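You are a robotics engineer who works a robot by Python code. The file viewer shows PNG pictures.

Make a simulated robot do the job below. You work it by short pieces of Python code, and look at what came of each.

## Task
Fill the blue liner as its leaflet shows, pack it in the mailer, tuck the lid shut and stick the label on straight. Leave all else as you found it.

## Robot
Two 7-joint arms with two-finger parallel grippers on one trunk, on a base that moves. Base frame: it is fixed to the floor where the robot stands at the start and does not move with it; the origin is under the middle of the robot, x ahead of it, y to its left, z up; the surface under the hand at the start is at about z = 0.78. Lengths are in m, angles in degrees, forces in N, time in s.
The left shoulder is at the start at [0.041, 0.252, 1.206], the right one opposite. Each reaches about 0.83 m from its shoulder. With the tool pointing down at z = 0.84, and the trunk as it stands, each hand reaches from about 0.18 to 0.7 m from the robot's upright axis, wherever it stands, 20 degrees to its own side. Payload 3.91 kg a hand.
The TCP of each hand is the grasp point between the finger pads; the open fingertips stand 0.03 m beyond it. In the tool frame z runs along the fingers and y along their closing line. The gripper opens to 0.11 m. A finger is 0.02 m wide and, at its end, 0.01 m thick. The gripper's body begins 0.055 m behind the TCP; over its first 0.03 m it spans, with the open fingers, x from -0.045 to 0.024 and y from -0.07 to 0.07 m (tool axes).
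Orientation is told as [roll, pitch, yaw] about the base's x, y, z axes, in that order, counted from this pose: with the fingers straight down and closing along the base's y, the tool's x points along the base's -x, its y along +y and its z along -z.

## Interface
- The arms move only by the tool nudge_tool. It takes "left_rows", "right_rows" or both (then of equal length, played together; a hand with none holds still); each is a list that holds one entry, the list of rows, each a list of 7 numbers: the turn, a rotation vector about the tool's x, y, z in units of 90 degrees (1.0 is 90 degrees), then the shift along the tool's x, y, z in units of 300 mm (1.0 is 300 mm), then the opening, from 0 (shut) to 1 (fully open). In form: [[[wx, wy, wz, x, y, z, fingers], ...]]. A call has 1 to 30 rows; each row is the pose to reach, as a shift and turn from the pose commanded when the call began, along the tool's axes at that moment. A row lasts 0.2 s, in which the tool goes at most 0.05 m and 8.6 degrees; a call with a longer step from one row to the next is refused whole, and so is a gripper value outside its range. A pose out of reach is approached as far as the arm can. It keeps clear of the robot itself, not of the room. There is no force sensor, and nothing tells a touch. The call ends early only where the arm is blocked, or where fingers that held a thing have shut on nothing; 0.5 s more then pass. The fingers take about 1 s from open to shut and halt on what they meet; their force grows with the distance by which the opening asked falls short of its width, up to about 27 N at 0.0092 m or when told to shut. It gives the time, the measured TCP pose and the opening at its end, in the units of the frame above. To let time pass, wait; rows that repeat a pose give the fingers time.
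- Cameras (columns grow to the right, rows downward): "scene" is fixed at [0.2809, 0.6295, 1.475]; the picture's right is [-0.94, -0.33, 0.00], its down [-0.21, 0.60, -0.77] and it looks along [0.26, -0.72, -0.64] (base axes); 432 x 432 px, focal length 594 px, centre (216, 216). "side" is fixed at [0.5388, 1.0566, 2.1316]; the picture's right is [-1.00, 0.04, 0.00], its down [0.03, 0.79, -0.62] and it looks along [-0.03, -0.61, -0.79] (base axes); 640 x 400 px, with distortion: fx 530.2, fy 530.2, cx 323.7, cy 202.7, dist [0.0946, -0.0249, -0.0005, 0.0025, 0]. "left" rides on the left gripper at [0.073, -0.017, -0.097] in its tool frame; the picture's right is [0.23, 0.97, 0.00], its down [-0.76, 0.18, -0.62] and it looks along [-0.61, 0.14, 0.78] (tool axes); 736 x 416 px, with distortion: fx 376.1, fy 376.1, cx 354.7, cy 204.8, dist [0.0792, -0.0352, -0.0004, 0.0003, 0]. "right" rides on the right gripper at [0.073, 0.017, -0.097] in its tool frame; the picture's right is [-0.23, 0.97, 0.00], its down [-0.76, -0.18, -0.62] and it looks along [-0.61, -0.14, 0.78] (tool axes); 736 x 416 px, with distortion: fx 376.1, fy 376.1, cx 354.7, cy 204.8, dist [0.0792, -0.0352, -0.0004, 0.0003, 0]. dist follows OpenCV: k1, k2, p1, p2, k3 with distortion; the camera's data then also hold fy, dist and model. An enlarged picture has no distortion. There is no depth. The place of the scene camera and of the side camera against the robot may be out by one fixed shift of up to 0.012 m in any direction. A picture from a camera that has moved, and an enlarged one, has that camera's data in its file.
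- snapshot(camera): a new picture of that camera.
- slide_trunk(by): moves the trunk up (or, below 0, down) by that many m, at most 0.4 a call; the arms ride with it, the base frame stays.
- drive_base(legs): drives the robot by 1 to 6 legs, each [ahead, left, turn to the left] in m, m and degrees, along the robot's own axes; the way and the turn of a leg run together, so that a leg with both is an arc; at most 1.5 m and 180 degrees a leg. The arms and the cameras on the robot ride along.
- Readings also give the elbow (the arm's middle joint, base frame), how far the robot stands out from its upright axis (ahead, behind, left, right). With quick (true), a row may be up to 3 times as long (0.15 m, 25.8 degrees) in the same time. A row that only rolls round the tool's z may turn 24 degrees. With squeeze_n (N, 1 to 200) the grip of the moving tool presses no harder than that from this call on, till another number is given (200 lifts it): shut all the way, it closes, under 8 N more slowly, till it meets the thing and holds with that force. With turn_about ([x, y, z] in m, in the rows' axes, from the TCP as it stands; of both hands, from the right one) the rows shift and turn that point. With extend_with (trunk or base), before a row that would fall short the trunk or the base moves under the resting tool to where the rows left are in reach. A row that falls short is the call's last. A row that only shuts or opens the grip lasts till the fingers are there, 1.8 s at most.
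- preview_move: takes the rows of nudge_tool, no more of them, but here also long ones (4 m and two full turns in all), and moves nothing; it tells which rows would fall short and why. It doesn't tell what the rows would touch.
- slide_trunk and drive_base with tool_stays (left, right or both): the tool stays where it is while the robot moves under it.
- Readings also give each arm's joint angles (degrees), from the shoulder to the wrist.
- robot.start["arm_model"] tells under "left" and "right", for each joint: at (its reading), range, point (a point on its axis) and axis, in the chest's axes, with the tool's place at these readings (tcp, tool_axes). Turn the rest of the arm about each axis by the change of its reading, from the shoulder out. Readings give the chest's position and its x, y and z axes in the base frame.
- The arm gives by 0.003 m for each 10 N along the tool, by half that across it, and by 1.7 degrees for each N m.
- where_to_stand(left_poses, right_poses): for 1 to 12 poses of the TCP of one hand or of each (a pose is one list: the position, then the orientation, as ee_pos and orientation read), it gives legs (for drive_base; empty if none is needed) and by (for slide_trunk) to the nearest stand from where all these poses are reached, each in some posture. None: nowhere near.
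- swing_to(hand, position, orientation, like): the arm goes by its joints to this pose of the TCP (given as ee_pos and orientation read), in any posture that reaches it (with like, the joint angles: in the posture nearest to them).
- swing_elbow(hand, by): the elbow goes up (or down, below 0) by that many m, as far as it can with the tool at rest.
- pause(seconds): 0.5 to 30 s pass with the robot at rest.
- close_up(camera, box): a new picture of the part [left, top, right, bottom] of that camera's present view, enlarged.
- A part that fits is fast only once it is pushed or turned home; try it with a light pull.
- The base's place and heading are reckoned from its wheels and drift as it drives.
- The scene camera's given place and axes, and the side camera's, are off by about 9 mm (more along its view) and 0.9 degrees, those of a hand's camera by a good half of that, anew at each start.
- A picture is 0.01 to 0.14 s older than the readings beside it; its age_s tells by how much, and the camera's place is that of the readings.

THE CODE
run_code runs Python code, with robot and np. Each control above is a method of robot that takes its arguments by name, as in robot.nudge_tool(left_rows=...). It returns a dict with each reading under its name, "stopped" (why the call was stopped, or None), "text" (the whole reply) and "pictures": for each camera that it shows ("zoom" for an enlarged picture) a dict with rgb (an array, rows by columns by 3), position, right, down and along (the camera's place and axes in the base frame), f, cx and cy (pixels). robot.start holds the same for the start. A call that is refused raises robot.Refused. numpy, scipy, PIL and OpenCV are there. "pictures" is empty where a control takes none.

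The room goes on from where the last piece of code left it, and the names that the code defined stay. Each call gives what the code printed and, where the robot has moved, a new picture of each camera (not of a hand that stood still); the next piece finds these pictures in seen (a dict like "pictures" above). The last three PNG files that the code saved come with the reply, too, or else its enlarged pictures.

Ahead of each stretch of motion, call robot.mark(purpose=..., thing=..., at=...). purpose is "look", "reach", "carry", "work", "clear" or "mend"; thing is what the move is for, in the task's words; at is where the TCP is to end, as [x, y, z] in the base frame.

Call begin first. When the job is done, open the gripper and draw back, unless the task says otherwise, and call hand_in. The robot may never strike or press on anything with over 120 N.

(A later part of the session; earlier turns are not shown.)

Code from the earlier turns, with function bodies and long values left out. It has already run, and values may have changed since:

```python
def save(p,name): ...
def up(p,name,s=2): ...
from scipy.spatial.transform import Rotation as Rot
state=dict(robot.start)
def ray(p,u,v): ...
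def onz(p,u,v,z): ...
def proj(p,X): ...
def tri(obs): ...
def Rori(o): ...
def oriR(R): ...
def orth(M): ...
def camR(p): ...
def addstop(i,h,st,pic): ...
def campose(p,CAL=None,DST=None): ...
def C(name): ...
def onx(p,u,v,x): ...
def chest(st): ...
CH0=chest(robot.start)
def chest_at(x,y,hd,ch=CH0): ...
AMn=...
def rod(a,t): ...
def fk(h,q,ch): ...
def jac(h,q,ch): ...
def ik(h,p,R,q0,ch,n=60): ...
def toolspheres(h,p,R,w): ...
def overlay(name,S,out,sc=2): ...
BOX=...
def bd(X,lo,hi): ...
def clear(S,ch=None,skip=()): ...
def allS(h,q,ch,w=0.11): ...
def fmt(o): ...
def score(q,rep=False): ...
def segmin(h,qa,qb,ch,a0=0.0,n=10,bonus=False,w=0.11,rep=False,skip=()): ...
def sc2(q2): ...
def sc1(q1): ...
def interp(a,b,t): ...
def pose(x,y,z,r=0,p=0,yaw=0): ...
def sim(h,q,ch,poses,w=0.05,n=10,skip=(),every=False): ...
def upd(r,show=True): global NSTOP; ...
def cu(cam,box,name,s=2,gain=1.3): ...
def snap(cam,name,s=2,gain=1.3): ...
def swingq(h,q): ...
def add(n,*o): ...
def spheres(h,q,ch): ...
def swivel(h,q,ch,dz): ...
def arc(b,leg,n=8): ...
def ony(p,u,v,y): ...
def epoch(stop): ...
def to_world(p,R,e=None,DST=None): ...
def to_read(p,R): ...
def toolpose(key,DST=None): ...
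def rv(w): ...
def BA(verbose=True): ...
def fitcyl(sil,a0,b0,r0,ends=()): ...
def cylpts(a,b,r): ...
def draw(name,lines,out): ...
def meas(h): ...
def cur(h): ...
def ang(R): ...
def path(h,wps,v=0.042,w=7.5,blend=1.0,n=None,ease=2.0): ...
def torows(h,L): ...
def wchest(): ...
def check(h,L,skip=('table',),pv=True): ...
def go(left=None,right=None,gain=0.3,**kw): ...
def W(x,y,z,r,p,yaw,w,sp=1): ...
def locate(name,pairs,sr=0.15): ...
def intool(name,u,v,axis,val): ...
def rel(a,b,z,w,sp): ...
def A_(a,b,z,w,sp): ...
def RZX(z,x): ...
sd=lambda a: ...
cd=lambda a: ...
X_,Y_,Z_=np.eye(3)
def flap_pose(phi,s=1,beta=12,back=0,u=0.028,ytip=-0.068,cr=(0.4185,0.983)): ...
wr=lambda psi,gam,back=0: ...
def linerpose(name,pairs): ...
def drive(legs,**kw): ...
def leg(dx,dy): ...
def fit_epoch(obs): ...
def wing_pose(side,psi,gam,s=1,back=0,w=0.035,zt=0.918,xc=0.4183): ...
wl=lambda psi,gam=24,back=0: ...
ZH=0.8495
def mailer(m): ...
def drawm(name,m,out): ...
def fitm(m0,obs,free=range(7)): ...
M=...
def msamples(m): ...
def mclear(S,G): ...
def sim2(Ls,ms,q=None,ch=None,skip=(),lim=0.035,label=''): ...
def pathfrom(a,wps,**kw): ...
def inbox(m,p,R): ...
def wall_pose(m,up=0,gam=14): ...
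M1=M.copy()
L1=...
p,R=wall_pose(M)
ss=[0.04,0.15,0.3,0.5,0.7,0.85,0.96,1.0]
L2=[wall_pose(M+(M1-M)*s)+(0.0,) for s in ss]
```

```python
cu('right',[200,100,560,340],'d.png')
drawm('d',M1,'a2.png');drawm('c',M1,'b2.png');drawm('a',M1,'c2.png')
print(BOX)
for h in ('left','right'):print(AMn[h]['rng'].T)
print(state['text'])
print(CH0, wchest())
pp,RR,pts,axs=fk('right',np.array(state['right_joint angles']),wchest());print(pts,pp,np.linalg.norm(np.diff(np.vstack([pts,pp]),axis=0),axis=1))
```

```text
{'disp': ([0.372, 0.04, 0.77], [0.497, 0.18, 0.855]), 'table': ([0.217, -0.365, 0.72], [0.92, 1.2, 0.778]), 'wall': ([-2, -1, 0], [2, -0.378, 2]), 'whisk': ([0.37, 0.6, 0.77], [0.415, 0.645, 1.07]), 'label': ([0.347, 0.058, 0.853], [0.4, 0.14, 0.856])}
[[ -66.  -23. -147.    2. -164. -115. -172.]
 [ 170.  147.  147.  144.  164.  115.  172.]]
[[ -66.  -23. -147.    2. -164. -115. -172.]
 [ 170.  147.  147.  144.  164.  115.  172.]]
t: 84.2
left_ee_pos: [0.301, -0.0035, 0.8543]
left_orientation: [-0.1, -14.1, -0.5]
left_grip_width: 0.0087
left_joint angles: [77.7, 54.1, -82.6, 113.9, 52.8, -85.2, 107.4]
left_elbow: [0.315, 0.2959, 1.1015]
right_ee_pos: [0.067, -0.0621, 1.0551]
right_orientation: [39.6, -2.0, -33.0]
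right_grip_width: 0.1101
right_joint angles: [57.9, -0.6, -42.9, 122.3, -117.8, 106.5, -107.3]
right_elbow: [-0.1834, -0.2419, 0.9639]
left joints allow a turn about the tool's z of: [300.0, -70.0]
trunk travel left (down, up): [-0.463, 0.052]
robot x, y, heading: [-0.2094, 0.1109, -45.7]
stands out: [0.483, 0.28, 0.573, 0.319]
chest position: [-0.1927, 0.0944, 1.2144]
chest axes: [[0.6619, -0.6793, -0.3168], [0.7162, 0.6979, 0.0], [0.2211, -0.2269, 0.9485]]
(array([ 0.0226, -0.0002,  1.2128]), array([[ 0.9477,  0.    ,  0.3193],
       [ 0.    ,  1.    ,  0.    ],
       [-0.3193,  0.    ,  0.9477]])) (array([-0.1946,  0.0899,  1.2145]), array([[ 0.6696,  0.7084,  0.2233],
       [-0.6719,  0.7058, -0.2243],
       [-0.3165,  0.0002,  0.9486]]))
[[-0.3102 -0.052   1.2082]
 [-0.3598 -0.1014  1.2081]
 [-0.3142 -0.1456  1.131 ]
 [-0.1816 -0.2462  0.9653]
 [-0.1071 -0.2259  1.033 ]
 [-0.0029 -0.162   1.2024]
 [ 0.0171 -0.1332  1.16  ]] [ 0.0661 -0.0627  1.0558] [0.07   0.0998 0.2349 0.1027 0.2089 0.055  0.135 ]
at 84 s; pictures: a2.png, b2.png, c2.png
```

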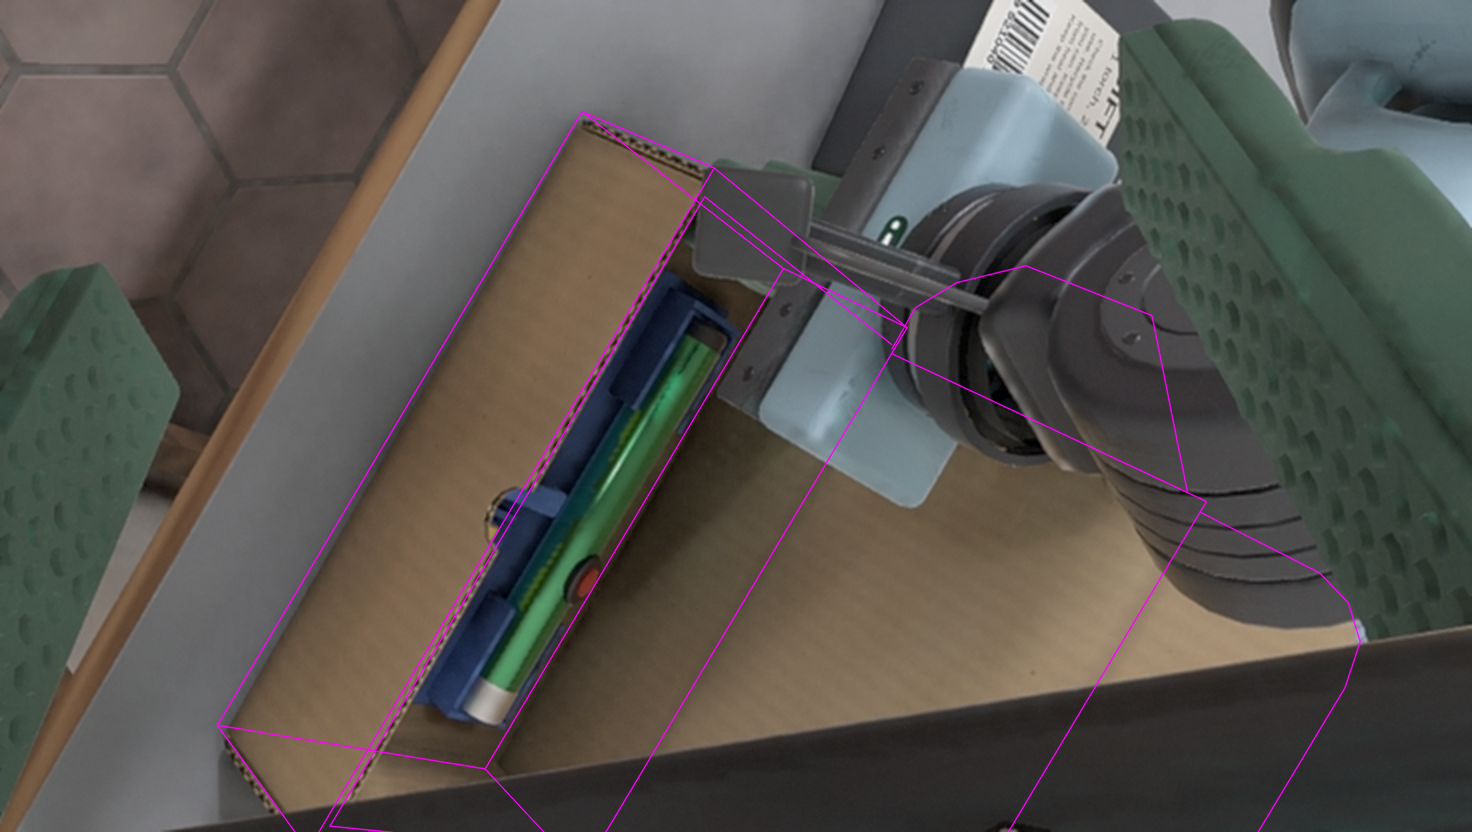

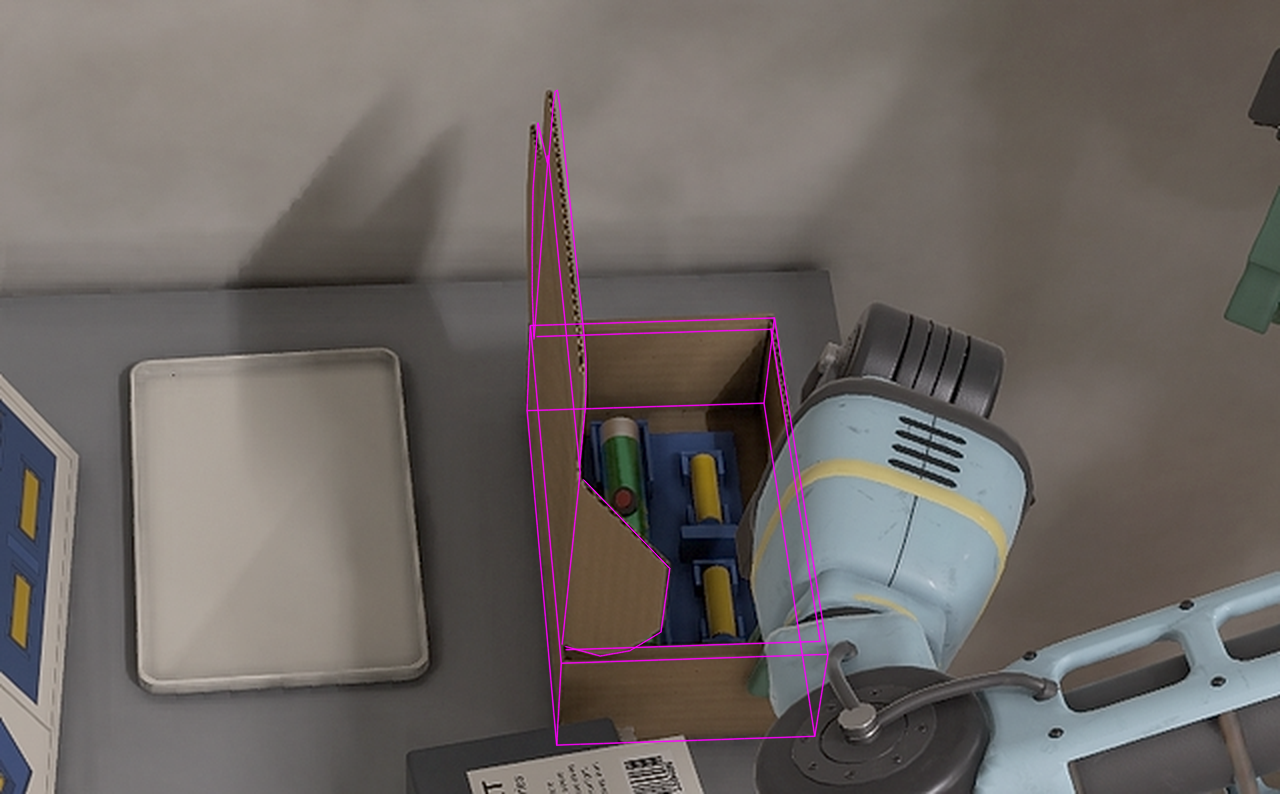

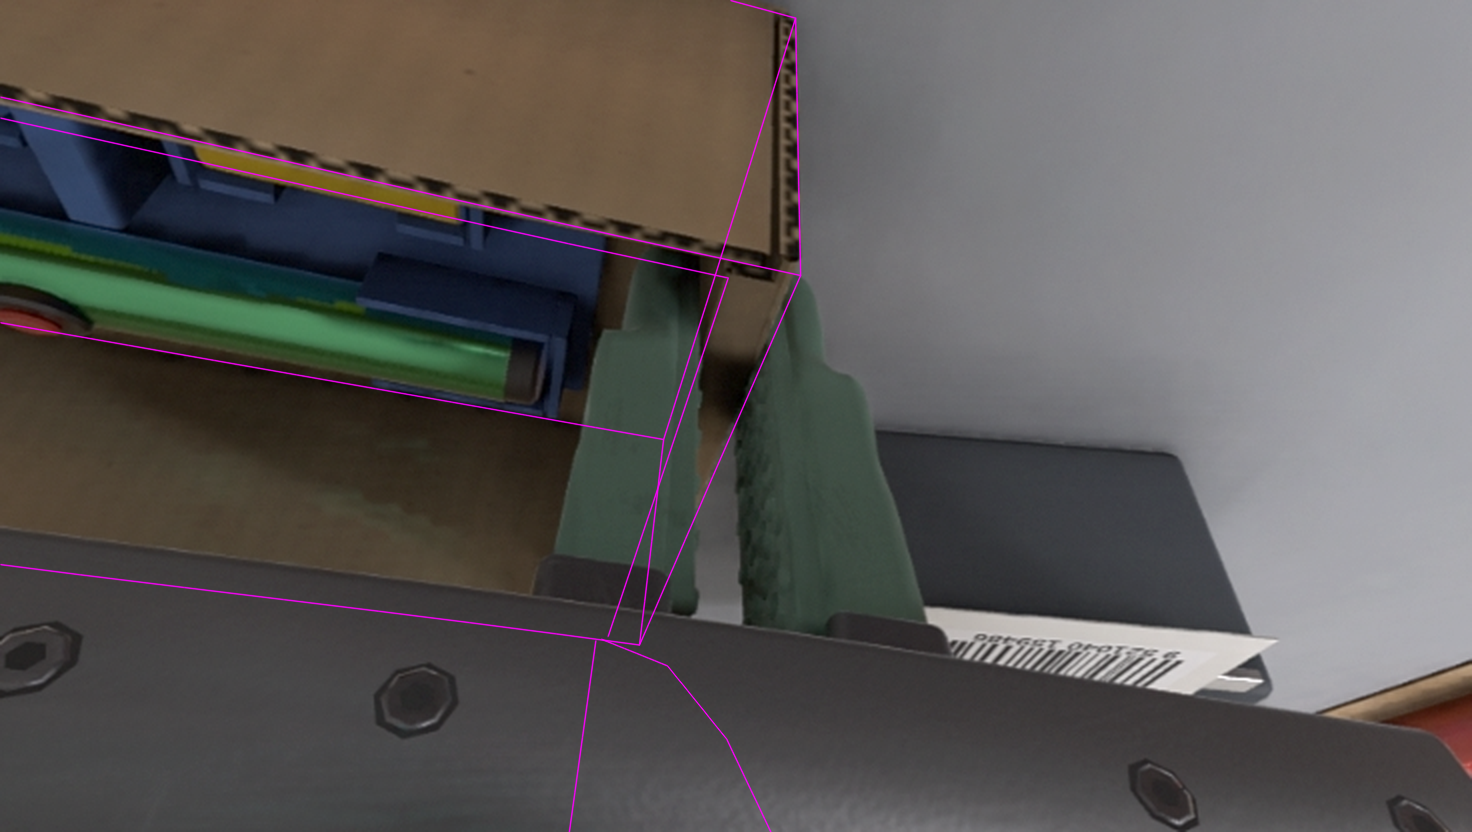

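```python
M=np.array([0.4183,-0.124,0.2,88.6,45.7,0,0])
def mm(m=None,**k):
    m=np.array(M if m is None else m,float)
    for a,v in k.items(): m[dict(x=0,y=1,yaw=2,th=3,pl=4,pr=5,ph=6)[a]]=v
    return m
def lidax(m):
    th=m[3];return np.array([-cd(th),0,sd(th)]),np.array([-sd(th),0,-cd(th)])
def wingp(m,sg,sx,gam,st,wt,back=0):
    s,n=lidax(m);ps=m[4] if sg>0 else m[5];w=sg*cd(ps)*Y_+sd(ps)*n
    z=-(sd(gam)*w+cd(gam)*s);tip=np.array([0,sg*0.1137,ZH])+st*s+wt*w
    return inbox(m,tip-(0.03+back)*z,RZX(z,sx*(cd(gam)*w-sd(gam)*s)))
def flapp(m,sx=-1,beta=0,back=0,u=0.04,yt=0.092):
    s,n=lidax(m);uh=cd(m[6])*s+sd(m[6])*n;z=-(cd(beta)*Y_+sd(beta)*uh)
    tip=np.array([0,yt,ZH])+0.135*s+u*uh
    return inbox(m,tip-(0.03+back)*z,RZX(z,sx*uh))
def family(h,p,R,ch,nseed=30,seed=0):
    rs=np.random.RandomState(seed);rg=AMn[h]['rng'];out=[]
    for i in range(nseed):
        q0=rs.uniform(rg[:,0],rg[:,1]);q,e=ik(h,p,R,q0,ch,100)
        if e<1e-3:
            c=clear(allS(h,q,ch,0.02),ch);out.append((q,c,fk(h,q,ch)[2][3]))
    return out
for b in [(-0.10,0.16,-5),(-0.05,0.2,-10),(0.0,0.22,-15)]:
    ch=chest_at(*b)
    for th in(88,72):
        p,R=wingp(mm(th=th),-1,-1,0,0.09,0.04)
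        F=family('right',p,R,ch,60);F=[f for f in F if f[1]['wall']>0.01 and f[1]['torso']>-0.01]
        F.sort(key=lambda f:f[2][2]);print(b,th,len(F))
        for q,c,el in F[::max(1,len(F)//5)]:print('   ',q.round(0),el.round(3),'wall %.3f torso %.3f'%(c['wall'],c['torso']))
```

```text
(-0.1, 0.16, -5) 88 10
    [  77.  -13.   47.   82.  131.  113. -142.] [ 0.213 -0.065  1.05 ] wall 0.047 torso 0.035
    [  77.  -14.   48.   82.  -50. -112.   38.] [ 0.215 -0.062  1.053] wall 0.047 torso 0.034
    [  81.  -17.   55.   82.  -57. -108.   34.] [ 0.222 -0.047  1.072] wall 0.047 torso 0.030
    [  83.  -18.   58.   82.  -60. -106.   33.] [ 0.225 -0.042  1.081] wall 0.047 torso 0.028
    [ 91. -22.  71.  82. -70. -98.  29.] [ 0.235 -0.026  1.119] wall 0.047 torso 0.023
(-0.1, 0.16, -5) 72 10
    [  47.   28.    1.  103. -148.  112.  -89.] [ 0.072 -0.268  0.965] wall 0.031 torso 0.100
    [  65.  -15.   44.  103.  149.  113. -144.] [ 0.177 -0.049  0.998] wall 0.047 torso 0.032
    [  69.  -19.   50.  103.  -37. -109.   31.] [ 0.187 -0.032  1.017] wall 0.047 torso 0.026
    [  69.  -19.   50.  103.  -38. -109.   30.] [ 0.188 -0.031  1.018] wall 0.047 torso 0.026
    [  72.  -21.   54.  103.  -41. -107.   27.] [ 0.195 -0.02   1.032] wall 0.047 torso 0.023
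(-0.05, 0.2, -10) 88 19
    [  65.   39.  -25.   85. -130.  114.  -83.] [ 0.122 -0.29   1.044] wall 0.016 torso 0.112
    [  66.   40.  -26.   85.   52. -113.   98.] [ 0.12  -0.294  1.048] wall 0.012 torso 0.113
    [  77.  -15.   49.   85.  129.  113. -149.] [ 0.243 -0.041  1.051] wall 0.047 torso 0.032
    [  80.  -17.   54.   85.  -56. -110.   28.] [ 0.249 -0.031  1.065] wall 0.047 torso 0.029
    [  87.  -22.   66.   85.  -66. -102.   24.] [ 0.261 -0.012  1.101] wall 0.047 torso 0.023
    [-37. 144.  20.  85. 131. -49.  96.] [ 0.156 -0.282  1.337] wall 0.024 torso 0.108
    [-37. 145.  18.  85. -48.  48. -85.] [ 0.157 -0.279  1.339] wall 0.026 torso 0.107
(-0.05, 0.2, -10) 72 16
    [  46.   33.   -0.  104. -142.  111.  -90.] [ 0.069 -0.259  0.971] wall 0.033 torso 0.106
    [  47.   42.   -9.  104. -133.  104.  -83.] [ 0.051 -0.296  0.999] wall 0.010 torso 0.117
    [  69.  -18.   50.  104.  144.  112. -155.] [ 0.218 -0.018  1.014] wall 0.047 torso 0.027
    [  72.  -21.   54.  104.  -40. -110.   22.] [ 0.226 -0.009  1.028] wall 0.047 torso 0.024
    [-26. 141.   6. 104. -63.  22. -71.] [ 0.113 -0.295  1.37 ] wall 0.011 torso 0.114
    [-26. 144.   3. 104. 123. -19. 105.] [ 0.121 -0.284  1.378] wall 0.022 torso 0.110
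(0.0, 0.22, -15) 88 20
    [  65.   41.  -27.   89. -126.  113.  -84.] [ 0.122 -0.287  1.044] wall 0.019 torso 0.114
    [  76.  -18.   49.   89.  127.  114. -155.] [ 0.269 -0.026  1.047] wall 0.047 torso 0.027
    [  66.   42.  -29.   89. -124.  112.  -83.] [ 0.12  -0.292  1.05 ] wall 0.014 torso 0.115
    [  80.  -22.   56.   89.  -59. -109.   21.] [ 0.279 -0.012  1.069] wall 0.047 torso 0.022
    [-36. 144.  20.  89. 129. -48.  95.] [ 0.16  -0.277  1.343] wall 0.026 torso 0.108
(0.0, 0.22, -15) 72 25
    [  45.   36.   -3.  107. -136.  109.  -90.] [ 0.065 -0.26   0.977] wall 0.032 torso 0.110
    [  68.  -20.   50.  107.  -36. -114.   20.] [ 0.245 -0.01   1.012] wall 0.047 torso 0.024
    [  69.  -21.   51.  107.  -37. -113.   19.] [ 0.248 -0.008  1.016] wall 0.047 torso 0.023
    [133. -19. 132. 107.  96.  55. 168.] [ 0.288 -0.028  1.322] wall 0.047 torso 0.017
    [142.  -9. 145. 107.  87.  41. 168.] [ 0.265 -0.073  1.368] wall 0.047 torso 0.035
at 84 s; pictures: none, as the robot has not moved
```

```python
def vjaw(m,tau,u=0.045,y=0.0,sx=1,t=0.0015,gap=0.0):
    s,n=lidax(m);uh=cd(m[6])*s+sd(m[6])*n;no=sd(m[6])*s-cd(m[6])*n
    Cc=np.array([0,y,ZH])+0.135*s;A=Cc+u*uh+(t+gap)*no;c=np.array([cd(tau),0,sd(tau)])
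    w=(((Cc-(t+gap)*n)-A)@n)/(c@n);z=np.array([sd(tau),0,-cd(tau)])
    return inbox(m,A+c*w/2-0.03*z,RZX(z,sx*Y_))+(w,)
GL=dict(sg=1,sx=1,gam=20,st=0.088,wt=0.036);GR=dict(sg=-1,sx=-1,gam=0,st=0.092,wt=0.042)
def run(h,q,ch,L):
    out=dict(e=0,wall=1,torso=1,table=1,disp=1,label=1,jl=999);Q=[]
    for r in L:
        c=ch if len(r)<4 else r[3]
        q,e=ik(h,r[0],r[1],q,c);Q.append(q);out['e']=max(out['e'],e);cl=clear(allS(h,q,c,r[2]),c)
        for k in('wall','torso','table','disp','label'):out[k]=min(out[k],cl[k])
        rg=AMn[h]['rng'];out['jl']=min(out['jl'],(q-rg[:,0]).min(),(rg[:,1]-q).min())
    return q,out,np.array(Q)
def fmt(o): return ' '.join('%s %.3f'%(k,v) if k!='jl' else 'jl %.0f'%v for k,v in o.items() if k=='jl' or (k=='e' and v>0.001) or (k!='e' and v<0.05))
def lin(m0,m1,n): return [m0+(m1-m0)*t for t in np.arange(1,n+1)/n]
def chlin(c0,c1,n): return [interp(c0,c1,t) for t in np.arange(1,n+1)/n]
mA=mm(th=69);mB=mm(th=69,pl=90,pr=90);mC=mm(mB,th=42);mD=mm(mC,ph=80);mE=mm(mD,th=29,ph=106);mF=mm(mE,th=23,ph=104)
qL0=np.array(state['left_joint angles']);qR0=np.array(state['right_joint angles']);ch0=wchest()
LA=pathfrom(cur('left')+(0.03,),[wall_pose(M,up=0.05)+(0.03,),wingp(M,back=0.06,**GL)+(0.03,),wingp(M,back=0.045,**GL)+(0.03,)])
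qL1,o,_=run('left',qL0,ch0,LA);print(qL1.round(0),fmt(o))
def seqL(b,show=True):
    ch=chest_at(*b);q=qL1
    st=[('drive',[LA[-1]+(c,) for c in chlin(ch0,ch,12)]),('pinch',[wingp(M,**GL)+(0.003,)]),('A',[wingp(m,**GL)+(0.003,) for m in lin(M,mA,3)]),('B',[wingp(m,**GL)+(0.003,) for m in lin(mA,mB,6)]),('C',[wingp(m,**GL)+(0.003,) for m in lin(mB,mC,4)]),
     ('toflap',pathfrom(wingp(mC,**GL)+(0.02,),[wingp(mC,back=0.05,**GL)+(0.02,),flapp(mC,back=0.05,beta=10)+(0.02,),flapp(mC,beta=10)+(0.02,)])),('D',[flapp(m,beta=10)+(0.003,) for m in lin(mC,mD,8)])]
    for nme,L in st:
        q,o,_=run('left',q,ch,L);print('  L',nme,q.round(0),fk('left',q,ch)[2][3].round(2),fmt(o))
def seqR(b):
    ch=chest_at(*b);q=qR0;a=fk('right',q,ch)[:2]+(0.03,)
    pb,Rb=wingp(mC,back=0.07,**GR)
    st=[('to',pathfrom(a,[wingp(mA,back=0.04,**GR)+(0.03,),wingp(mA,**GR)+(0.03,)])),('B',[wingp(m,**GR)+(0.003,) for m in lin(mA,mB,10)]),('C',[wingp(m,**GR)+(0.003,) for m in lin(mB,mC,4)]),
      ('tov',pathfrom(wingp(mC,**GR)+(0.02,),[(pb-0.02*Y_,Rb,0.02),vjaw(mD,30,gap=0.01)])),('E',[vjaw(m,30) for m in lin(mD,mE,4)])]
    for nme,L in st:
        q,o,_=run('right',q,ch,L);print('  R',nme,q.round(0),fk('right',q,ch)[2][3].round(2),fmt(o))
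for b in [(-0.10,0.16,-5),(-0.12,0.17,-15),(-0.12,0.2,-25),(-0.14,0.14,0)]:
    print(b);seqL(b);seqR(b)
```

```text
[ 92.  73. -75. 121.  69. -78.  50.] label 0.047 jl 21
(-0.1, 0.16, -5)
  L drive [ 98.   6. -82.  93.  64. -83.  46.] [0.29 0.38 1.15] jl 25
  L pinch [ 95.   4. -85.  87.  61. -79.  44.] [0.29 0.37 1.13] jl 27
  L A [ 94.   4. -96. 102.  37. -82.  61.] [0.28 0.37 1.12] torso 0.050 jl 27
  L B [  85.  -10.  -90.   89.   26. -101.   98.] [0.25 0.29 1.08] torso 0.026 jl 13
  L C [  81.  -16. -112.   86.    2. -107.  113.] [0.22 0.27 1.05] torso 0.017 jl 7
  L toflap [ 119.    0. -143.  107.  -61.  -52.  111.] [0.29 0.36 1.24] torso 0.015 label 0.044 jl 1
  L D [ 102.   -1. -145.   93.  -74.  -64.   34.] [0.29 0.36 1.14] torso 0.044 disp 0.046 label 0.021 jl 2
  R to [  45.   37.   -4.  106. -139.  105.  -82.] [ 0.05 -0.31  0.98] wall -0.004 torso 0.047 jl 2
  R B [  37.   24.    5.  117. -152.  114.    3.] [ 0.03 -0.24  0.93] wall 0.008 jl 1
  R C [   9.   16.   16.  129. -153.   74.   -7.] [-0.11 -0.19  0.89] jl 9
  R tov [  37.   43.  -25.  138. -145.  101.  -47.] [ 0.01 -0.32  0.98] wall -0.019 jl 3
  R E [  32.   43.  -28.  133. -152.   92.  -49.] [-0.01 -0.32  0.97] wall -0.015 jl 7
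(-0.12, 0.17, -15)
  L drive [ 98.  17. -81.  98.  64. -85.  50.] [0.31 0.38 1.15] jl 24
  L pinch [ 95.  15. -83.  93.  60. -80.  48.] [0.31 0.37 1.13] jl 35
  L A [ 94.  14. -94. 106.  36. -85.  64.] [0.31 0.37 1.12] jl 30
  L B [  85.   -1.  -87.   93.   27. -104.  101.] [0.27 0.29 1.08] torso 0.042 jl 11
  L C [  81.   -7. -108.   89.    2. -111.  115.] [0.24 0.26 1.05] torso 0.031 jl 4
  L toflap [ 117.   13. -142.  111.  -59.  -51.  104.] [0.32 0.37 1.23] torso 0.017 label 0.044 jl 1
  L D [ 103.    8. -146.   97.  -72.  -68.   31.] [0.31 0.35 1.15] disp 0.046 label 0.021 jl 1
  R to [  60.   27.  -18.   89. -143.  100.  -87.] [ 0.03 -0.28  1.  ] wall 0.021 torso 0.047 jl 5
  R B [  49.   12.   -4.  102. -160.  111.   -5.] [ 0.02 -0.2   0.94] wall 0.028 jl 4
  R C [  24.   11.    5.  117. -156.   76.  -13.] [-0.1  -0.16  0.88] jl 4
  R tov [  48.   30.  -32.  126. -148.  101.  -58.] [-0.02 -0.28  0.96] wall 0.030 jl 8
  R E [  44.   30.  -35.  120. -152.   93.  -60.] [-0.04 -0.27  0.95] wall 0.032 jl 12
(-0.12, 0.2, -25)
  L drive [ 97.  25. -80. 103.  63. -87.  57.] [0.35 0.38 1.15] jl 24
  L pinch [ 94.  23. -82.  98.  59. -82.  55.] [0.35 0.38 1.13] jl 33
  L A [ 93.  20. -93. 109.  36. -89.  70.] [0.34 0.36 1.12] jl 26
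  L B [  85.    5.  -86.   95.   28. -108.  106.] [0.3  0.28 1.08] jl 7
  L C [  88.   -5. -113.   90.   15. -114.  125.] [0.28 0.23 1.08] torso 0.035 jl 1
  L toflap [ 116.   20. -143.  116.  -52.  -55.   97.] [0.35 0.36 1.23] torso 0.017 label 0.044 jl 1
  L D [ 102.   15. -145.  102.  -67.  -70.   24.] [0.34 0.34 1.14] disp 0.046 label 0.021 jl 2
  R to [  71.   17.  -26.   72. -144.   94.  -95.] [ 0.02 -0.24  1.03] wall 0.038 torso 0.047 jl 7
  R B [  58.    6.   -9.   88. -162.  105.  -11.] [ 0.01 -0.17  0.97] wall 0.041 jl 2
  R C [  34.    7.   -1.  105. -155.   75.  -19.] [-0.1  -0.13  0.9 ] jl 3
  R tov [  55.   22.  -37.  115. -147.   98.  -67.] [-0.05 -0.23  0.97] jl 9
  R E [  51.   22.  -39.  109. -151.   90.  -69.] [-0.06 -0.22  0.95] jl 13
(-0.14, 0.14, 0)
  L drive [ 99.   2. -82.  82.  66. -80.  35.] [0.23 0.37 1.15] torso 0.046 jl 25
  L pinch [ 96.  -1. -84.  76.  64. -75.  33.] [0.23 0.36 1.14] torso 0.042 jl 22
  L A [ 95.   2. -94.  94.  39. -75.  52.] [0.22 0.37 1.12] torso 0.045 jl 24
  L B [ 86. -11. -89.  83.  26. -94.  91.] [0.2  0.3  1.08] torso 0.024 jl 12
  L C [  81.  -15. -110.   83.   -1.  -99.  109.] [0.18 0.28 1.05] torso 0.019 jl 8
  L toflap [ 119.   -1. -144.   98.  -72.  -48.  125.] [0.23 0.37 1.24] torso 0.018 label 0.044 jl 1
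  L D [ 102.   -3. -145.   84.  -82.  -62.   47.] [0.23 0.36 1.14] torso 0.042 disp 0.046 label 0.021 jl 2
  R to [  45.   38.   -2.  103. -141.  104.  -80.] [ 0.04 -0.32  0.98] wall -0.014 torso 0.047 jl 2
  R B [  38.   24.    6.  115. -153.  113.    5.] [ 0.03 -0.25  0.93] wall -0.002 jl 2
  R C [  10.   16.   16.  127. -156.   74.   -3.] [-0.12 -0.21  0.89] jl 8
  R tov [  39.   43.  -25.  135. -146.  102.  -45.] [ 0.01 -0.33  0.98] wall -0.031 jl 5
  R E [  34.   43.  -27.  130. -152.   93.  -46.] [-0.   -0.33  0.97] wall -0.026 jl 11
at 84 s; pictures: none, as the robot has not moved
```

```python
GL=dict(sg=1,sx=1,gam=11,st=0.088,wt=0.040)
mC=mm(mB,th=41);mD=mm(mC,ph=93)
B=(-0.125,0.18,-16);chB=chest_at(*B)
LA=pathfrom(cur('left')+(0.03,),[wall_pose(M,up=0.05)+(0.03,),wingp(M,back=0.055,**GL)+(0.03,)])
qL1,o,_=run('left',qL0,ch0,LA);print(qL1.round(0),fmt(o))
def drivesim(qL,qR,pL,show=True):
    aa=[];ww=[]
    for c in chlin(ch0,chB,12):
        qL,e=ik('left',pL[0],pL[1],qL,c);A=allS('left',qL,c,0.03);Bq=allS('right',qR,c,0.03)
        aa.append(min(np.linalg.norm(a[0]-b[0])-a[1]-b[1] for a in A for b in Bq));ww.append(clear(Bq,c)['wall'])
    if show:print('arms',np.round(aa,3),'wall',np.round(ww,3))
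    return qL
qL2=drivesim(qL1,qR0,LA[-1]);pr=fk('right',qR0,chB);print(pr[0],oriR(pr[1]));print(wingp(mA,back=0.05,**GR)[0],oriR(wingp(mA,back=0.05,**GR)[1]),ang(pr[1].T@wingp(mA,back=0.05,**GR)[1]))
sim2({'left':LA},M)
```

```text
[ 95.  68. -74. 114.  77. -87.  46.] label 0.047 jl 25
arms [0.191 0.173 0.155 0.139 0.125 0.111 0.096 0.079 0.06  0.044 0.032 0.026] wall [0.068 0.076 0.085 0.095 0.105 0.116 0.127 0.139 0.152 0.165 0.178 0.192]
[0.1983 0.1672 1.0532] [39.5203 -1.8284 -3.2588]
[ 0.3572 -0.2799  1.0101] [ 21.    0.  -89.8] 88.42071656825735
 left 10 [ 95.  68. -74. 114.  77. -87.  46.] el [0.313 0.36  1.18 ] e0.000 wingL 0.000@6 walls 0.008@0 arms 0.097
at 84 s; pictures: none, as the robot has not moved
```

```python
hovL=wingp(M,**{**GL,'wt':0.095})
LA=pathfrom(cur('left')+(0.03,),[wall_pose(M,up=0.045)+(0.03,),hovL+(0.03,)])
qL1,o,_=run('left',qL0,ch0,LA);print(qL1.round(0),fmt(o))
hovR=wingp(mA,back=0.05,**GR)
def ride(pR,c0,c1): 
    Q=c1[1]@c0[1].T;return c1[0]+Q@(pR[0]-c0[0]),Q@pR[1]
for f in(0.25,0.35):
    mid=ride(interp(pr[:2],hovR,f),chB,ch0);print(mid[0],oriR(mid[1]))
    RA=path('right',[mid+(0.03,)],n=len(LA))
    q=sim2({'left':LA,'right':RA},M,lim=0.06)
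    qL2=drivesim(q['left'],q['right'],LA[-1])
    RB=pathfrom(ride(mid,ch0,chB)+(0.03,),[hovR+(0.03,)]);LB=pathfrom(hovL+(0.03,),[wingp(M,**GL)+(0.03,)])
    q=sim2({'left':LB,'right':RB},M,q={'left':qL2,'right':q['right']},ch=chB)
    ms=lin(M,mA,4)
    q=sim2({'left':[wingp(m,**GL)+(0.003,) for m in ms]},ms,q=q,ch=chB,skip=('wingL',))
    q=sim2({'right':pathfrom(hovR+(0.03,),[wingp(mA,**GR)+(0.03,)])},mA,q=q,ch=chB)
    ms=lin(mA,mB,12)+lin(mB,mC,5)
    q=sim2({'left':[wingp(m,**GL)+(0.003,) for m in ms],'right':[wingp(m,**GR)+(0.003,) for m in ms]},ms,q=q,ch=chB,skip=('wingL','wingR'))
```

```text
[ 88.  74. -78. 122.  72. -80.  50.] label 0.044 jl 22
[ 0.0465 -0.1797  1.0452] [ 35.5488   1.1529 -53.861 ]
 left 9 [ 88.  74. -78. 122.  72. -80.  50.] el [0.299 0.393 1.173] e0.000 disp 0.055@3 table 0.057@0 label 0.044@3 wingL 0.027@5 walls 0.008@0 arms 0.097
 right 9 [  56.   10.  -32.  125. -120.  110. -100.] el [-0.234 -0.29   0.962] e0.000 wall 0.016@8 torso 0.046@0 arms 0.097
arms [0.24  0.215 0.19  0.164 0.14  0.115 0.092 0.07  0.05  0.033 0.024 0.001] wall [0.022 0.029 0.036 0.043 0.052 0.061 0.071 0.081 0.092 0.104 0.116 0.129]
 left 3 [ 96.  11. -82.  83.  68. -86.  43.] el [0.306 0.352 1.138] e0.000 lid 0.035@2 flap 0.021@2 wingL 0.010@2 arms 0.004
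 right 11 [  65.   28.  -17.   92. -140.  106.  -87.] el [ 0.03  -0.28   1.019] e0.000 wall 0.025@10 flap 0.034@8 wingR 0.035@10 arms 0.004
 left 4 [ 96.  10. -92.  99.  47. -88.  61.] el [0.305 0.35  1.132] e0.000 lid 0.031@3 flap 0.021@3 arms 0.161
 right 3 [  62.   26.  -19.   86. -143.   99.  -89.] el [ 0.029 -0.27   1.007] e0.000 wall 0.026@0 lid 0.034@1 flap 0.008@2 wingR 0.010@2 arms 0.168
 left 17 [  85.   -7. -107.   89.   13. -107.  116.] el [0.25  0.263 1.068] e0.000 torso 0.032@16 lid 0.031@0 flap 0.016@11 walls 0.023@16 arms 0.083
 right 17 [  25.   10.    6.  115. -156.   75.  -15.] el [-0.106 -0.151  0.885] e0.000 wall 0.030@0 lid 0.030@1 flap 0.009@11 walls 0.025@16 arms 0.083
[ 0.0386 -0.2265  1.041 ] [ 33.6876   1.9617 -62.5182]
 left 9 [ 88.  74. -78. 122.  72. -80.  50.] el [0.299 0.393 1.173] e0.000 disp 0.055@3 table 0.057@0 label 0.044@3 wingL 0.027@5 walls 0.008@0 arms 0.097
 right 9 [  56.   14.  -28.  124. -121.  110.  -97.] el [-0.252 -0.304  0.965] e0.000 wall 0.002@8 torso 0.046@0 arms 0.097
arms [ 0.279  0.252  0.224  0.197  0.17   0.143  0.116  0.09   0.063  0.038  0.013 -0.008] wall [0.007 0.013 0.019 0.026 0.034 0.042 0.052 0.061 0.072 0.083 0.095 0.108]
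 left 3 [ 96.  11. -82.  83.  68. -86.  43.] el [0.306 0.352 1.138] e0.000 lid 0.035@2 flap 0.021@2 wingL 0.010@2 arms -0.003
 right 10 [  65.   28.  -17.   92. -140.  106.  -87.] el [ 0.03  -0.28   1.019] e0.000 wall 0.025@9 flap 0.034@7 wingR 0.035@9 arms -0.003
 left 4 [ 96.  10. -92.  99.  47. -88.  61.] el [0.305 0.35  1.132] e0.000 lid 0.031@3 flap 0.021@3 arms 0.161
 right 3 [  62.   26.  -19.   86. -143.   99.  -89.] el [ 0.029 -0.27   1.007] e0.000 wall 0.026@0 lid 0.034@1 flap 0.008@2 wingR 0.010@2 arms 0.168
 left 17 [  85.   -7. -107.   89.   13. -107.  116.] el [0.25  0.263 1.068] e0.000 torso 0.032@16 lid 0.031@0 flap 0.016@11 walls 0.023@16 arms 0.083
 right 17 [  25.   10.    6.  115. -156.   75.  -15.] el [-0.106 -0.151  0.885] e0.000 wall 0.030@0 lid 0.030@1 flap 0.009@11 walls 0.025@16 arms 0.083
at 84 s; pictures: none, as the robot has not moved
```

```python
def drivesim2(q,pL,pR,c0,c1):
    aa=[];ww=[];q=dict(q);jl=[]
    for c in chlin(c0,c1,12):
        q['left'],e=ik('left',pL[0],pL[1],q['left'],c);q['right'],e2=ik('right',pR[0],pR[1],q['right'],c);A=allS('left',q['left'],c,0.03);Bq=allS('right',q['right'],c,0.03)
        aa.append(min(np.linalg.norm(a[0]-b[0])-a[1]-b[1] for a in A for b in Bq));ww.append(clear(Bq,c)['wall']);jl.append(q['right'][5])
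    print('arms',np.round(aa,3),'\nwall',np.round(ww,3),'\nJ6',np.round(jl),q['right'].round(0))
    return q
for mid in(pose(0.17,-0.15,1.04,40,0,-55),pose(0.20,-0.18,1.04,40,0,-65)):
    RA=path('right',[mid+(0.03,)],n=len(LA))
    q=sim2({'left':LA,'right':RA},M,lim=0.06)
    q=drivesim2(q,LA[-1],mid,ch0,chB)
    RB=pathfrom(mid+(0.03,),[hovR+(0.03,)]);LB=pathfrom(hovL+(0.03,),[wingp(M,**GL)+(0.03,)])
    q=sim2({'left':LB,'right':RB},M,q=q,ch=chB)
    ms=lin(M,mA,4)
    q=sim2({'left':[wingp(m,**GL)+(0.003,) for m in ms]},ms,q=q,ch=chB,skip=('wingL',))
    q=sim2({'right':pathfrom(hovR+(0.03,),[wingp(mA,**GR)+(0.03,)])},mA,q=q,ch=chB)
    ms=lin(mA,mB,12)+lin(mB,mC,5)
    print(run('right',q['right'],chB,[wingp(m,**GR)+(0.003,) for m in ms])[2].round(0)[::3])
    q=sim2({'left':[wingp(m,**GL)+(0.003,) for m in ms],'right':[wingp(m,**GR)+(0.003,) for m in ms]},ms,q=q,ch=chB,skip=('wingL','wingR'))
print(robot.start['stands out'])
```

```text
left 9 [ 88.  74. -78. 122.  72. -80.  50.] el [0.299 0.393 1.173] e0.000 disp 0.055@3 table 0.057@0 label 0.044@3 wingL 0.027@5 walls 0.008@0 arms 0.082
 right 9 [  63.   -2.  -39.  103. -130.   97. -106.] el [-0.163 -0.256  0.986] e0.000 wall 0.050@8 torso 0.043@8 arms 0.082
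arms [0.163 0.163 0.163 0.163 0.163 0.163 0.163 0.163 0.163 0.163 0.163 0.163] 
wall [0.047 0.045 0.043 0.04  0.038 0.036 0.035 0.033 0.032 0.031 0.031 0.032] 
J6 [ 98.  99. 100. 101. 102. 103. 104. 105. 105. 105. 105. 105.] [  32.   32.    5.  141. -113.  105.  -96.]
 left 3 [ 96.  11. -82.  83.  68. -86.  43.] el [0.306 0.352 1.138] e0.000 lid 0.035@2 flap 0.021@2 wingL 0.010@2 arms 0.150
 right 8 [  65.   28.  -17.   92. -140.  106.  -87.] el [ 0.03  -0.28   1.019] e0.000 wall 0.019@4 wingR 0.035@7 arms 0.150
 left 4 [ 96.  10. -92.  99.  47. -88.  61.] el [0.305 0.35  1.132] e0.000 lid 0.031@3 flap 0.021@3 arms 0.161
 right 3 [  62.   26.  -19.   86. -143.   99.  -89.] el [ 0.029 -0.27   1.008] e0.000 wall 0.025@0 lid 0.034@1 flap 0.008@2 wingR 0.010@2 arms 0.168
[[  61.   25.  -17.   87. -144.  100.  -82.]
 [  57.   22.  -12.   91. -149.  103.  -62.]
 [  54.   18.   -7.   95. -154.  107.  -42.]
 [  52.   12.   -3.   98. -161.  109.  -23.]
 [  46.   12.   -2.  105. -160.  105.   -8.]
 [  30.   11.    4.  114. -157.   83.  -12.]]
 left 17 [  85.   -7. -107.   89.   13. -107.  116.] el [0.25  0.263 1.068] e0.000 torso 0.032@16 lid 0.031@0 flap 0.016@11 walls 0.023@16 arms 0.083
 right 17 [  25.   10.    6.  115. -155.   75.  -15.] el [-0.107 -0.153  0.885] e0.000 wall 0.030@0 lid 0.030@1 flap 0.009@11 walls 0.025@16 arms 0.083
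 left 9 [ 88.  74. -78. 122.  72. -80.  50.] el [0.299 0.393 1.173] e0.000 disp 0.055@3 table 0.057@0 label 0.044@3 wingL 0.027@5 walls 0.008@0 arms 0.079
 right 9 [  65.   -3.  -38.   97. -136.   94. -101.] el [-0.153 -0.256  0.996] e0.000 wall 0.050@6 torso 0.041@8 arms 0.079
arms [0.179 0.179 0.179 0.179 0.179 0.179 0.179 0.179 0.179 0.179 0.179 0.179] 
wall [0.047 0.044 0.042 0.039 0.037 0.035 0.033 0.032 0.03  0.029 0.029 0.03 ] 
J6 [ 95.  96.  98.  99. 100. 101. 102. 103. 103. 104. 104. 104.] [  35.   32.    4.  137. -120.  104.  -93.]
 left 3 [ 96.  11. -82.  83.  68. -86.  43.] el [0.306 0.352 1.138] e0.000 lid 0.035@2 flap 0.021@2 wingL 0.010@2 arms 0.151
 right 7 [  64.   28.  -17.   92. -141.  106.  -87.] el [ 0.031 -0.279  1.019] e0.000 wall 0.021@3 wingR 0.035@6 arms 0.151
 left 4 [ 96.  10. -92.  99.  47. -88.  61.] el [0.305 0.35  1.132] e0.000 lid 0.031@3 flap 0.021@3 arms 0.161
 right 3 [  62.   26.  -19.   86. -143.   99.  -89.] el [ 0.029 -0.269  1.007] e0.000 wall 0.026@0 lid 0.034@1 flap 0.008@2 wingR 0.010@2 arms 0.168
[[  61.   25.  -17.   87. -145.  100.  -82.]
 [  57.   22.  -12.   91. -149.  103.  -62.]
 [  54.   18.   -7.   95. -155.  107.  -43.]
 [  52.   12.   -2.   98. -161.  110.  -24.]
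 [  46.   12.   -2.  105. -160.  105.   -8.]
 [  30.   11.    4.  114. -157.   83.  -13.]]
 left 17 [  85.   -7. -107.   89.   13. -107.  116.] el [0.25  0.263 1.068] e0.000 torso 0.032@16 lid 0.031@0 flap 0.016@11 walls 0.023@16 arms 0.083
 right 17 [  25.   10.    6.  115. -156.   75.  -16.] el [-0.106 -0.15   0.885] e0.000 wall 0.030@0 lid 0.030@1 flap 0.009@11 walls 0.025@16 arms 0.083
[0.529, 0.28, 0.618, 0.318]
at 84 s; pictures: none, as the robot has not moved
```

```python
mid=pose(0.20,-0.18,1.04,40,0,-65)
def rd(p): return [float(x) for x in to_read(p[0],p[1])[0]]
robot.mark(purpose='clear',thing='mailer',at=rd(wall_pose(M,up=0.045)))
go(left=[cur('left')+(0.03,)],squeeze_n=200)
LA=path('left',[wall_pose(M,up=0.045)+(0.03,),hovL+(0.03,)])
RA=path('right',[mid+(0.03,)],n=len(LA))
robot.mark(purpose='reach',thing="side wings of the mailer's lid",at=rd(hovL))
go(left=LA,right=RA,squeeze_n=200)
snap('left','a.png');snap('right','b.png')
```

```text
t 84.8 left at [ 0.301  -0.0016  0.8556] [ -0.1 -14.1   0.1] dev mm [-0.6 -0.7 -0.3] [-0.11 -0.09  0.06] grip 0.0301 q [77.7, 54.1, -82.6, 114.0, 52.7, -85.1, 107.4] el [0.315, 0.2959, 1.1015] chest [-0.1927, 0.0945, 1.2144]
["left joints allow a turn about the tool's z of: [300.0, -70.0]"]
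t 87.3 left at [0.3434 0.0595 0.9658] [  0.9 -12.1 -44.4] dev mm [ 0.6 -0.3  0.6] [-0.15 -0.05 -0.14] grip 0.0301 q [87.3, 74.0, -76.6, 122.3, 71.5, -79.9, 49.8] el [0.303, 0.3905, 1.1694] chest [-0.1928, 0.0946, 1.2143]
t 87.3 right at [ 0.198  -0.1796  1.041 ] [ 40.1  -0.1 -65. ] dev mm [-2.   0.4  1. ] [-0.02 -0.15 -0.01] grip 0.0298 q [69.2, 2.1, -44.5, 97.8, -130.0, 88.2, -95.8] el [-0.1647, -0.2849, 1.0111] chest [-0.1928, 0.0946, 1.2143]
["left joints allow a turn about the tool's z of: [220.0, -120.0]", "right joints allow a turn about the tool's z of: [100.0, -90.0]"]
at 89 s; pictures: scene, right, left, side, a.png, b.png
```

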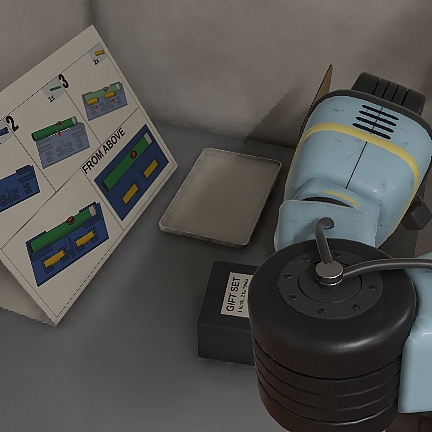

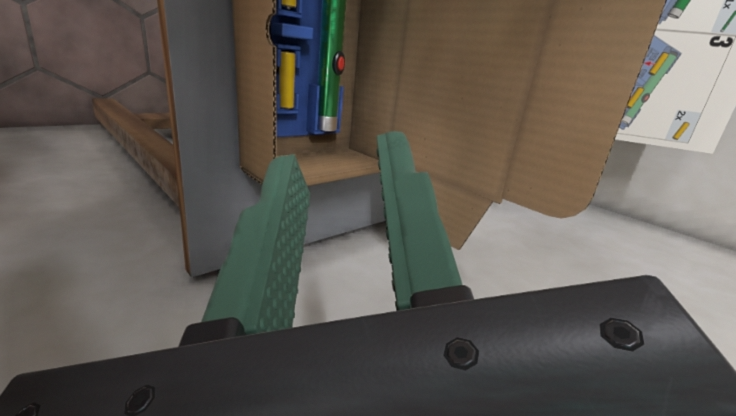

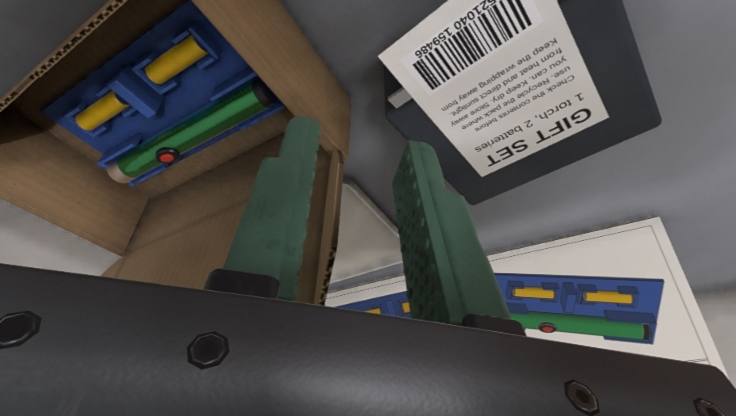

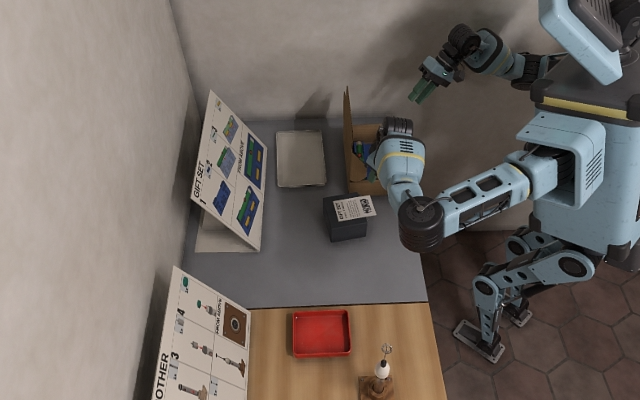

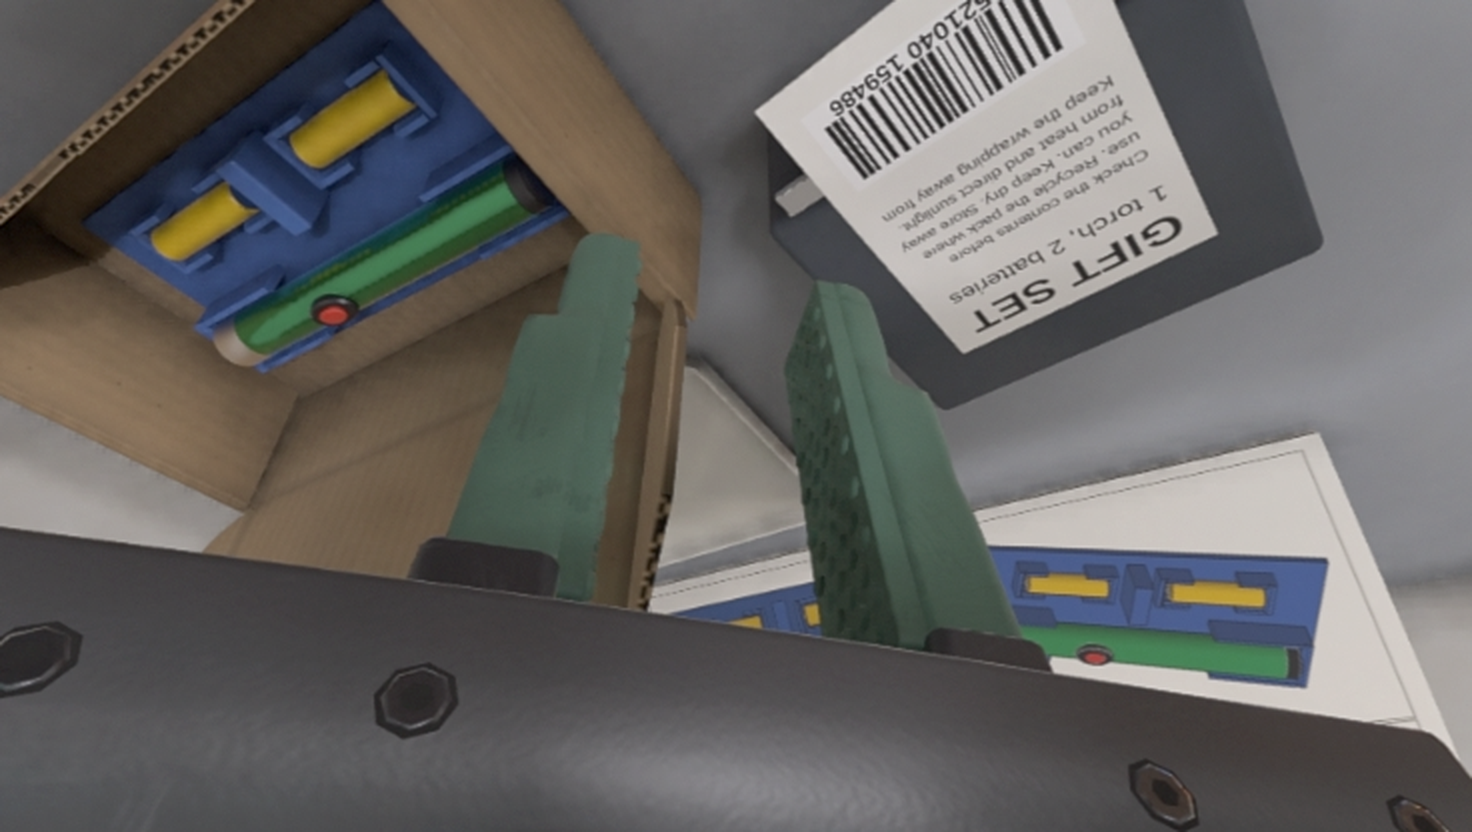

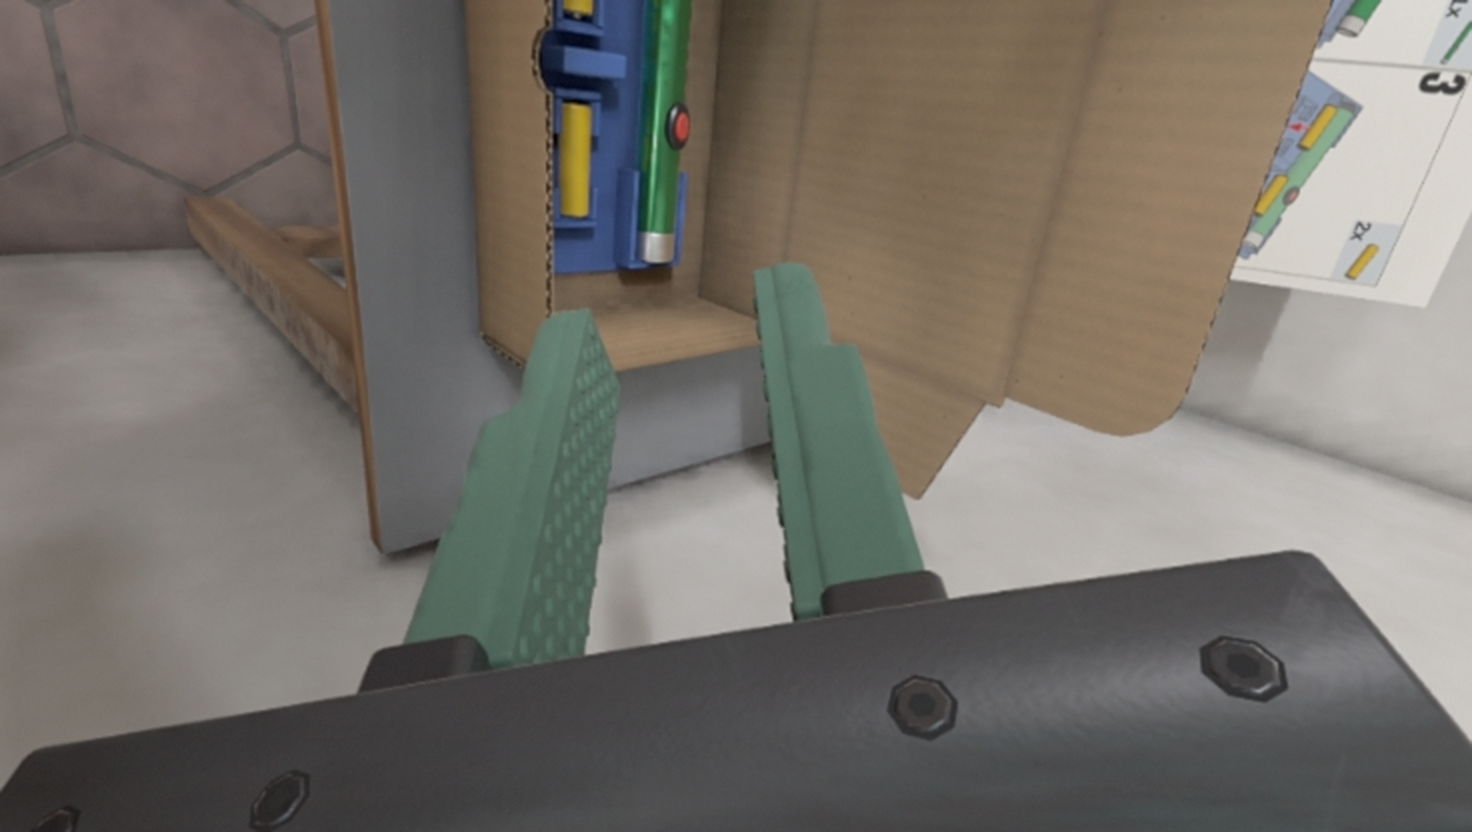

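```python
r=robot.preview_move(right_rows=[torows('right',path('right',[pose(0.22,-0.19,1.04,35,0,-70)+(0.03,)]))]);print({k:v for k,v in r.items() if k!='pictures'})
qL0=np.array(state['left_joint angles']);qRa=np.array(state['right_joint angles'])
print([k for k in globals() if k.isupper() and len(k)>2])
print(robot.start['left_joint angles'],robot.start['right_joint angles'])
def ikw(h,p,R,q0,ch,wf,n=80):
    q=np.array(q0,float);rg=AMn[h]['rng']
    for i in range(n):
        pp,RR,pts,J=jac(h,q,ch);e=np.r_[p-pp,0.25*Rot.from_matrix(R@RR.T).as_rotvec()]
        if np.linalg.norm(e)<1e-4: break
        w=wf(q,rg);Jw=J*w;q=q+w*np.degrees(Jw.T@np.linalg.solve(Jw@Jw.T+1e-5*np.eye(6),e))
    return q
for nm,wf in dict(unit=lambda q,rg:np.ones(7),rng=lambda q,rg:(rg[:,1]-rg[:,0])/250,wr=lambda q,rg:np.array([1,1,1,1,2,2,2.]),sh=lambda q,rg:np.array([2,2,2,2,1,1,1.])).items():
    q=qR0
    for r in RA:q=ikw('right',r[0],r[1],q,ch0,wf)
    print(nm,q.round(1))
print(qRa)
cu('side',[400,10,600,150],'a.png')
```

```text
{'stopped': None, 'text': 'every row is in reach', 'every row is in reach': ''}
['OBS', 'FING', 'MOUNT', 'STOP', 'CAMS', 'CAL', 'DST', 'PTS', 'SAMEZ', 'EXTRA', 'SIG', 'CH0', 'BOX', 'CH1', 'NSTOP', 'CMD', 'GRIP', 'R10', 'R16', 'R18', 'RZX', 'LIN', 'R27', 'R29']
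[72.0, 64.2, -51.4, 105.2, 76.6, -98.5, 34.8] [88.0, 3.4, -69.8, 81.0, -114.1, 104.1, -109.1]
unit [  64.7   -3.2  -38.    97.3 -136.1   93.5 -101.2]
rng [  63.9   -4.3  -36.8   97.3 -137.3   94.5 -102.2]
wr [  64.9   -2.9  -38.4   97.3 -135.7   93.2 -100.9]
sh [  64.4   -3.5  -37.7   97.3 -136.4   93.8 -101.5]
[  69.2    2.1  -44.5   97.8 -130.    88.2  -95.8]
at 91 s; pictures: scene, side, a.png
```

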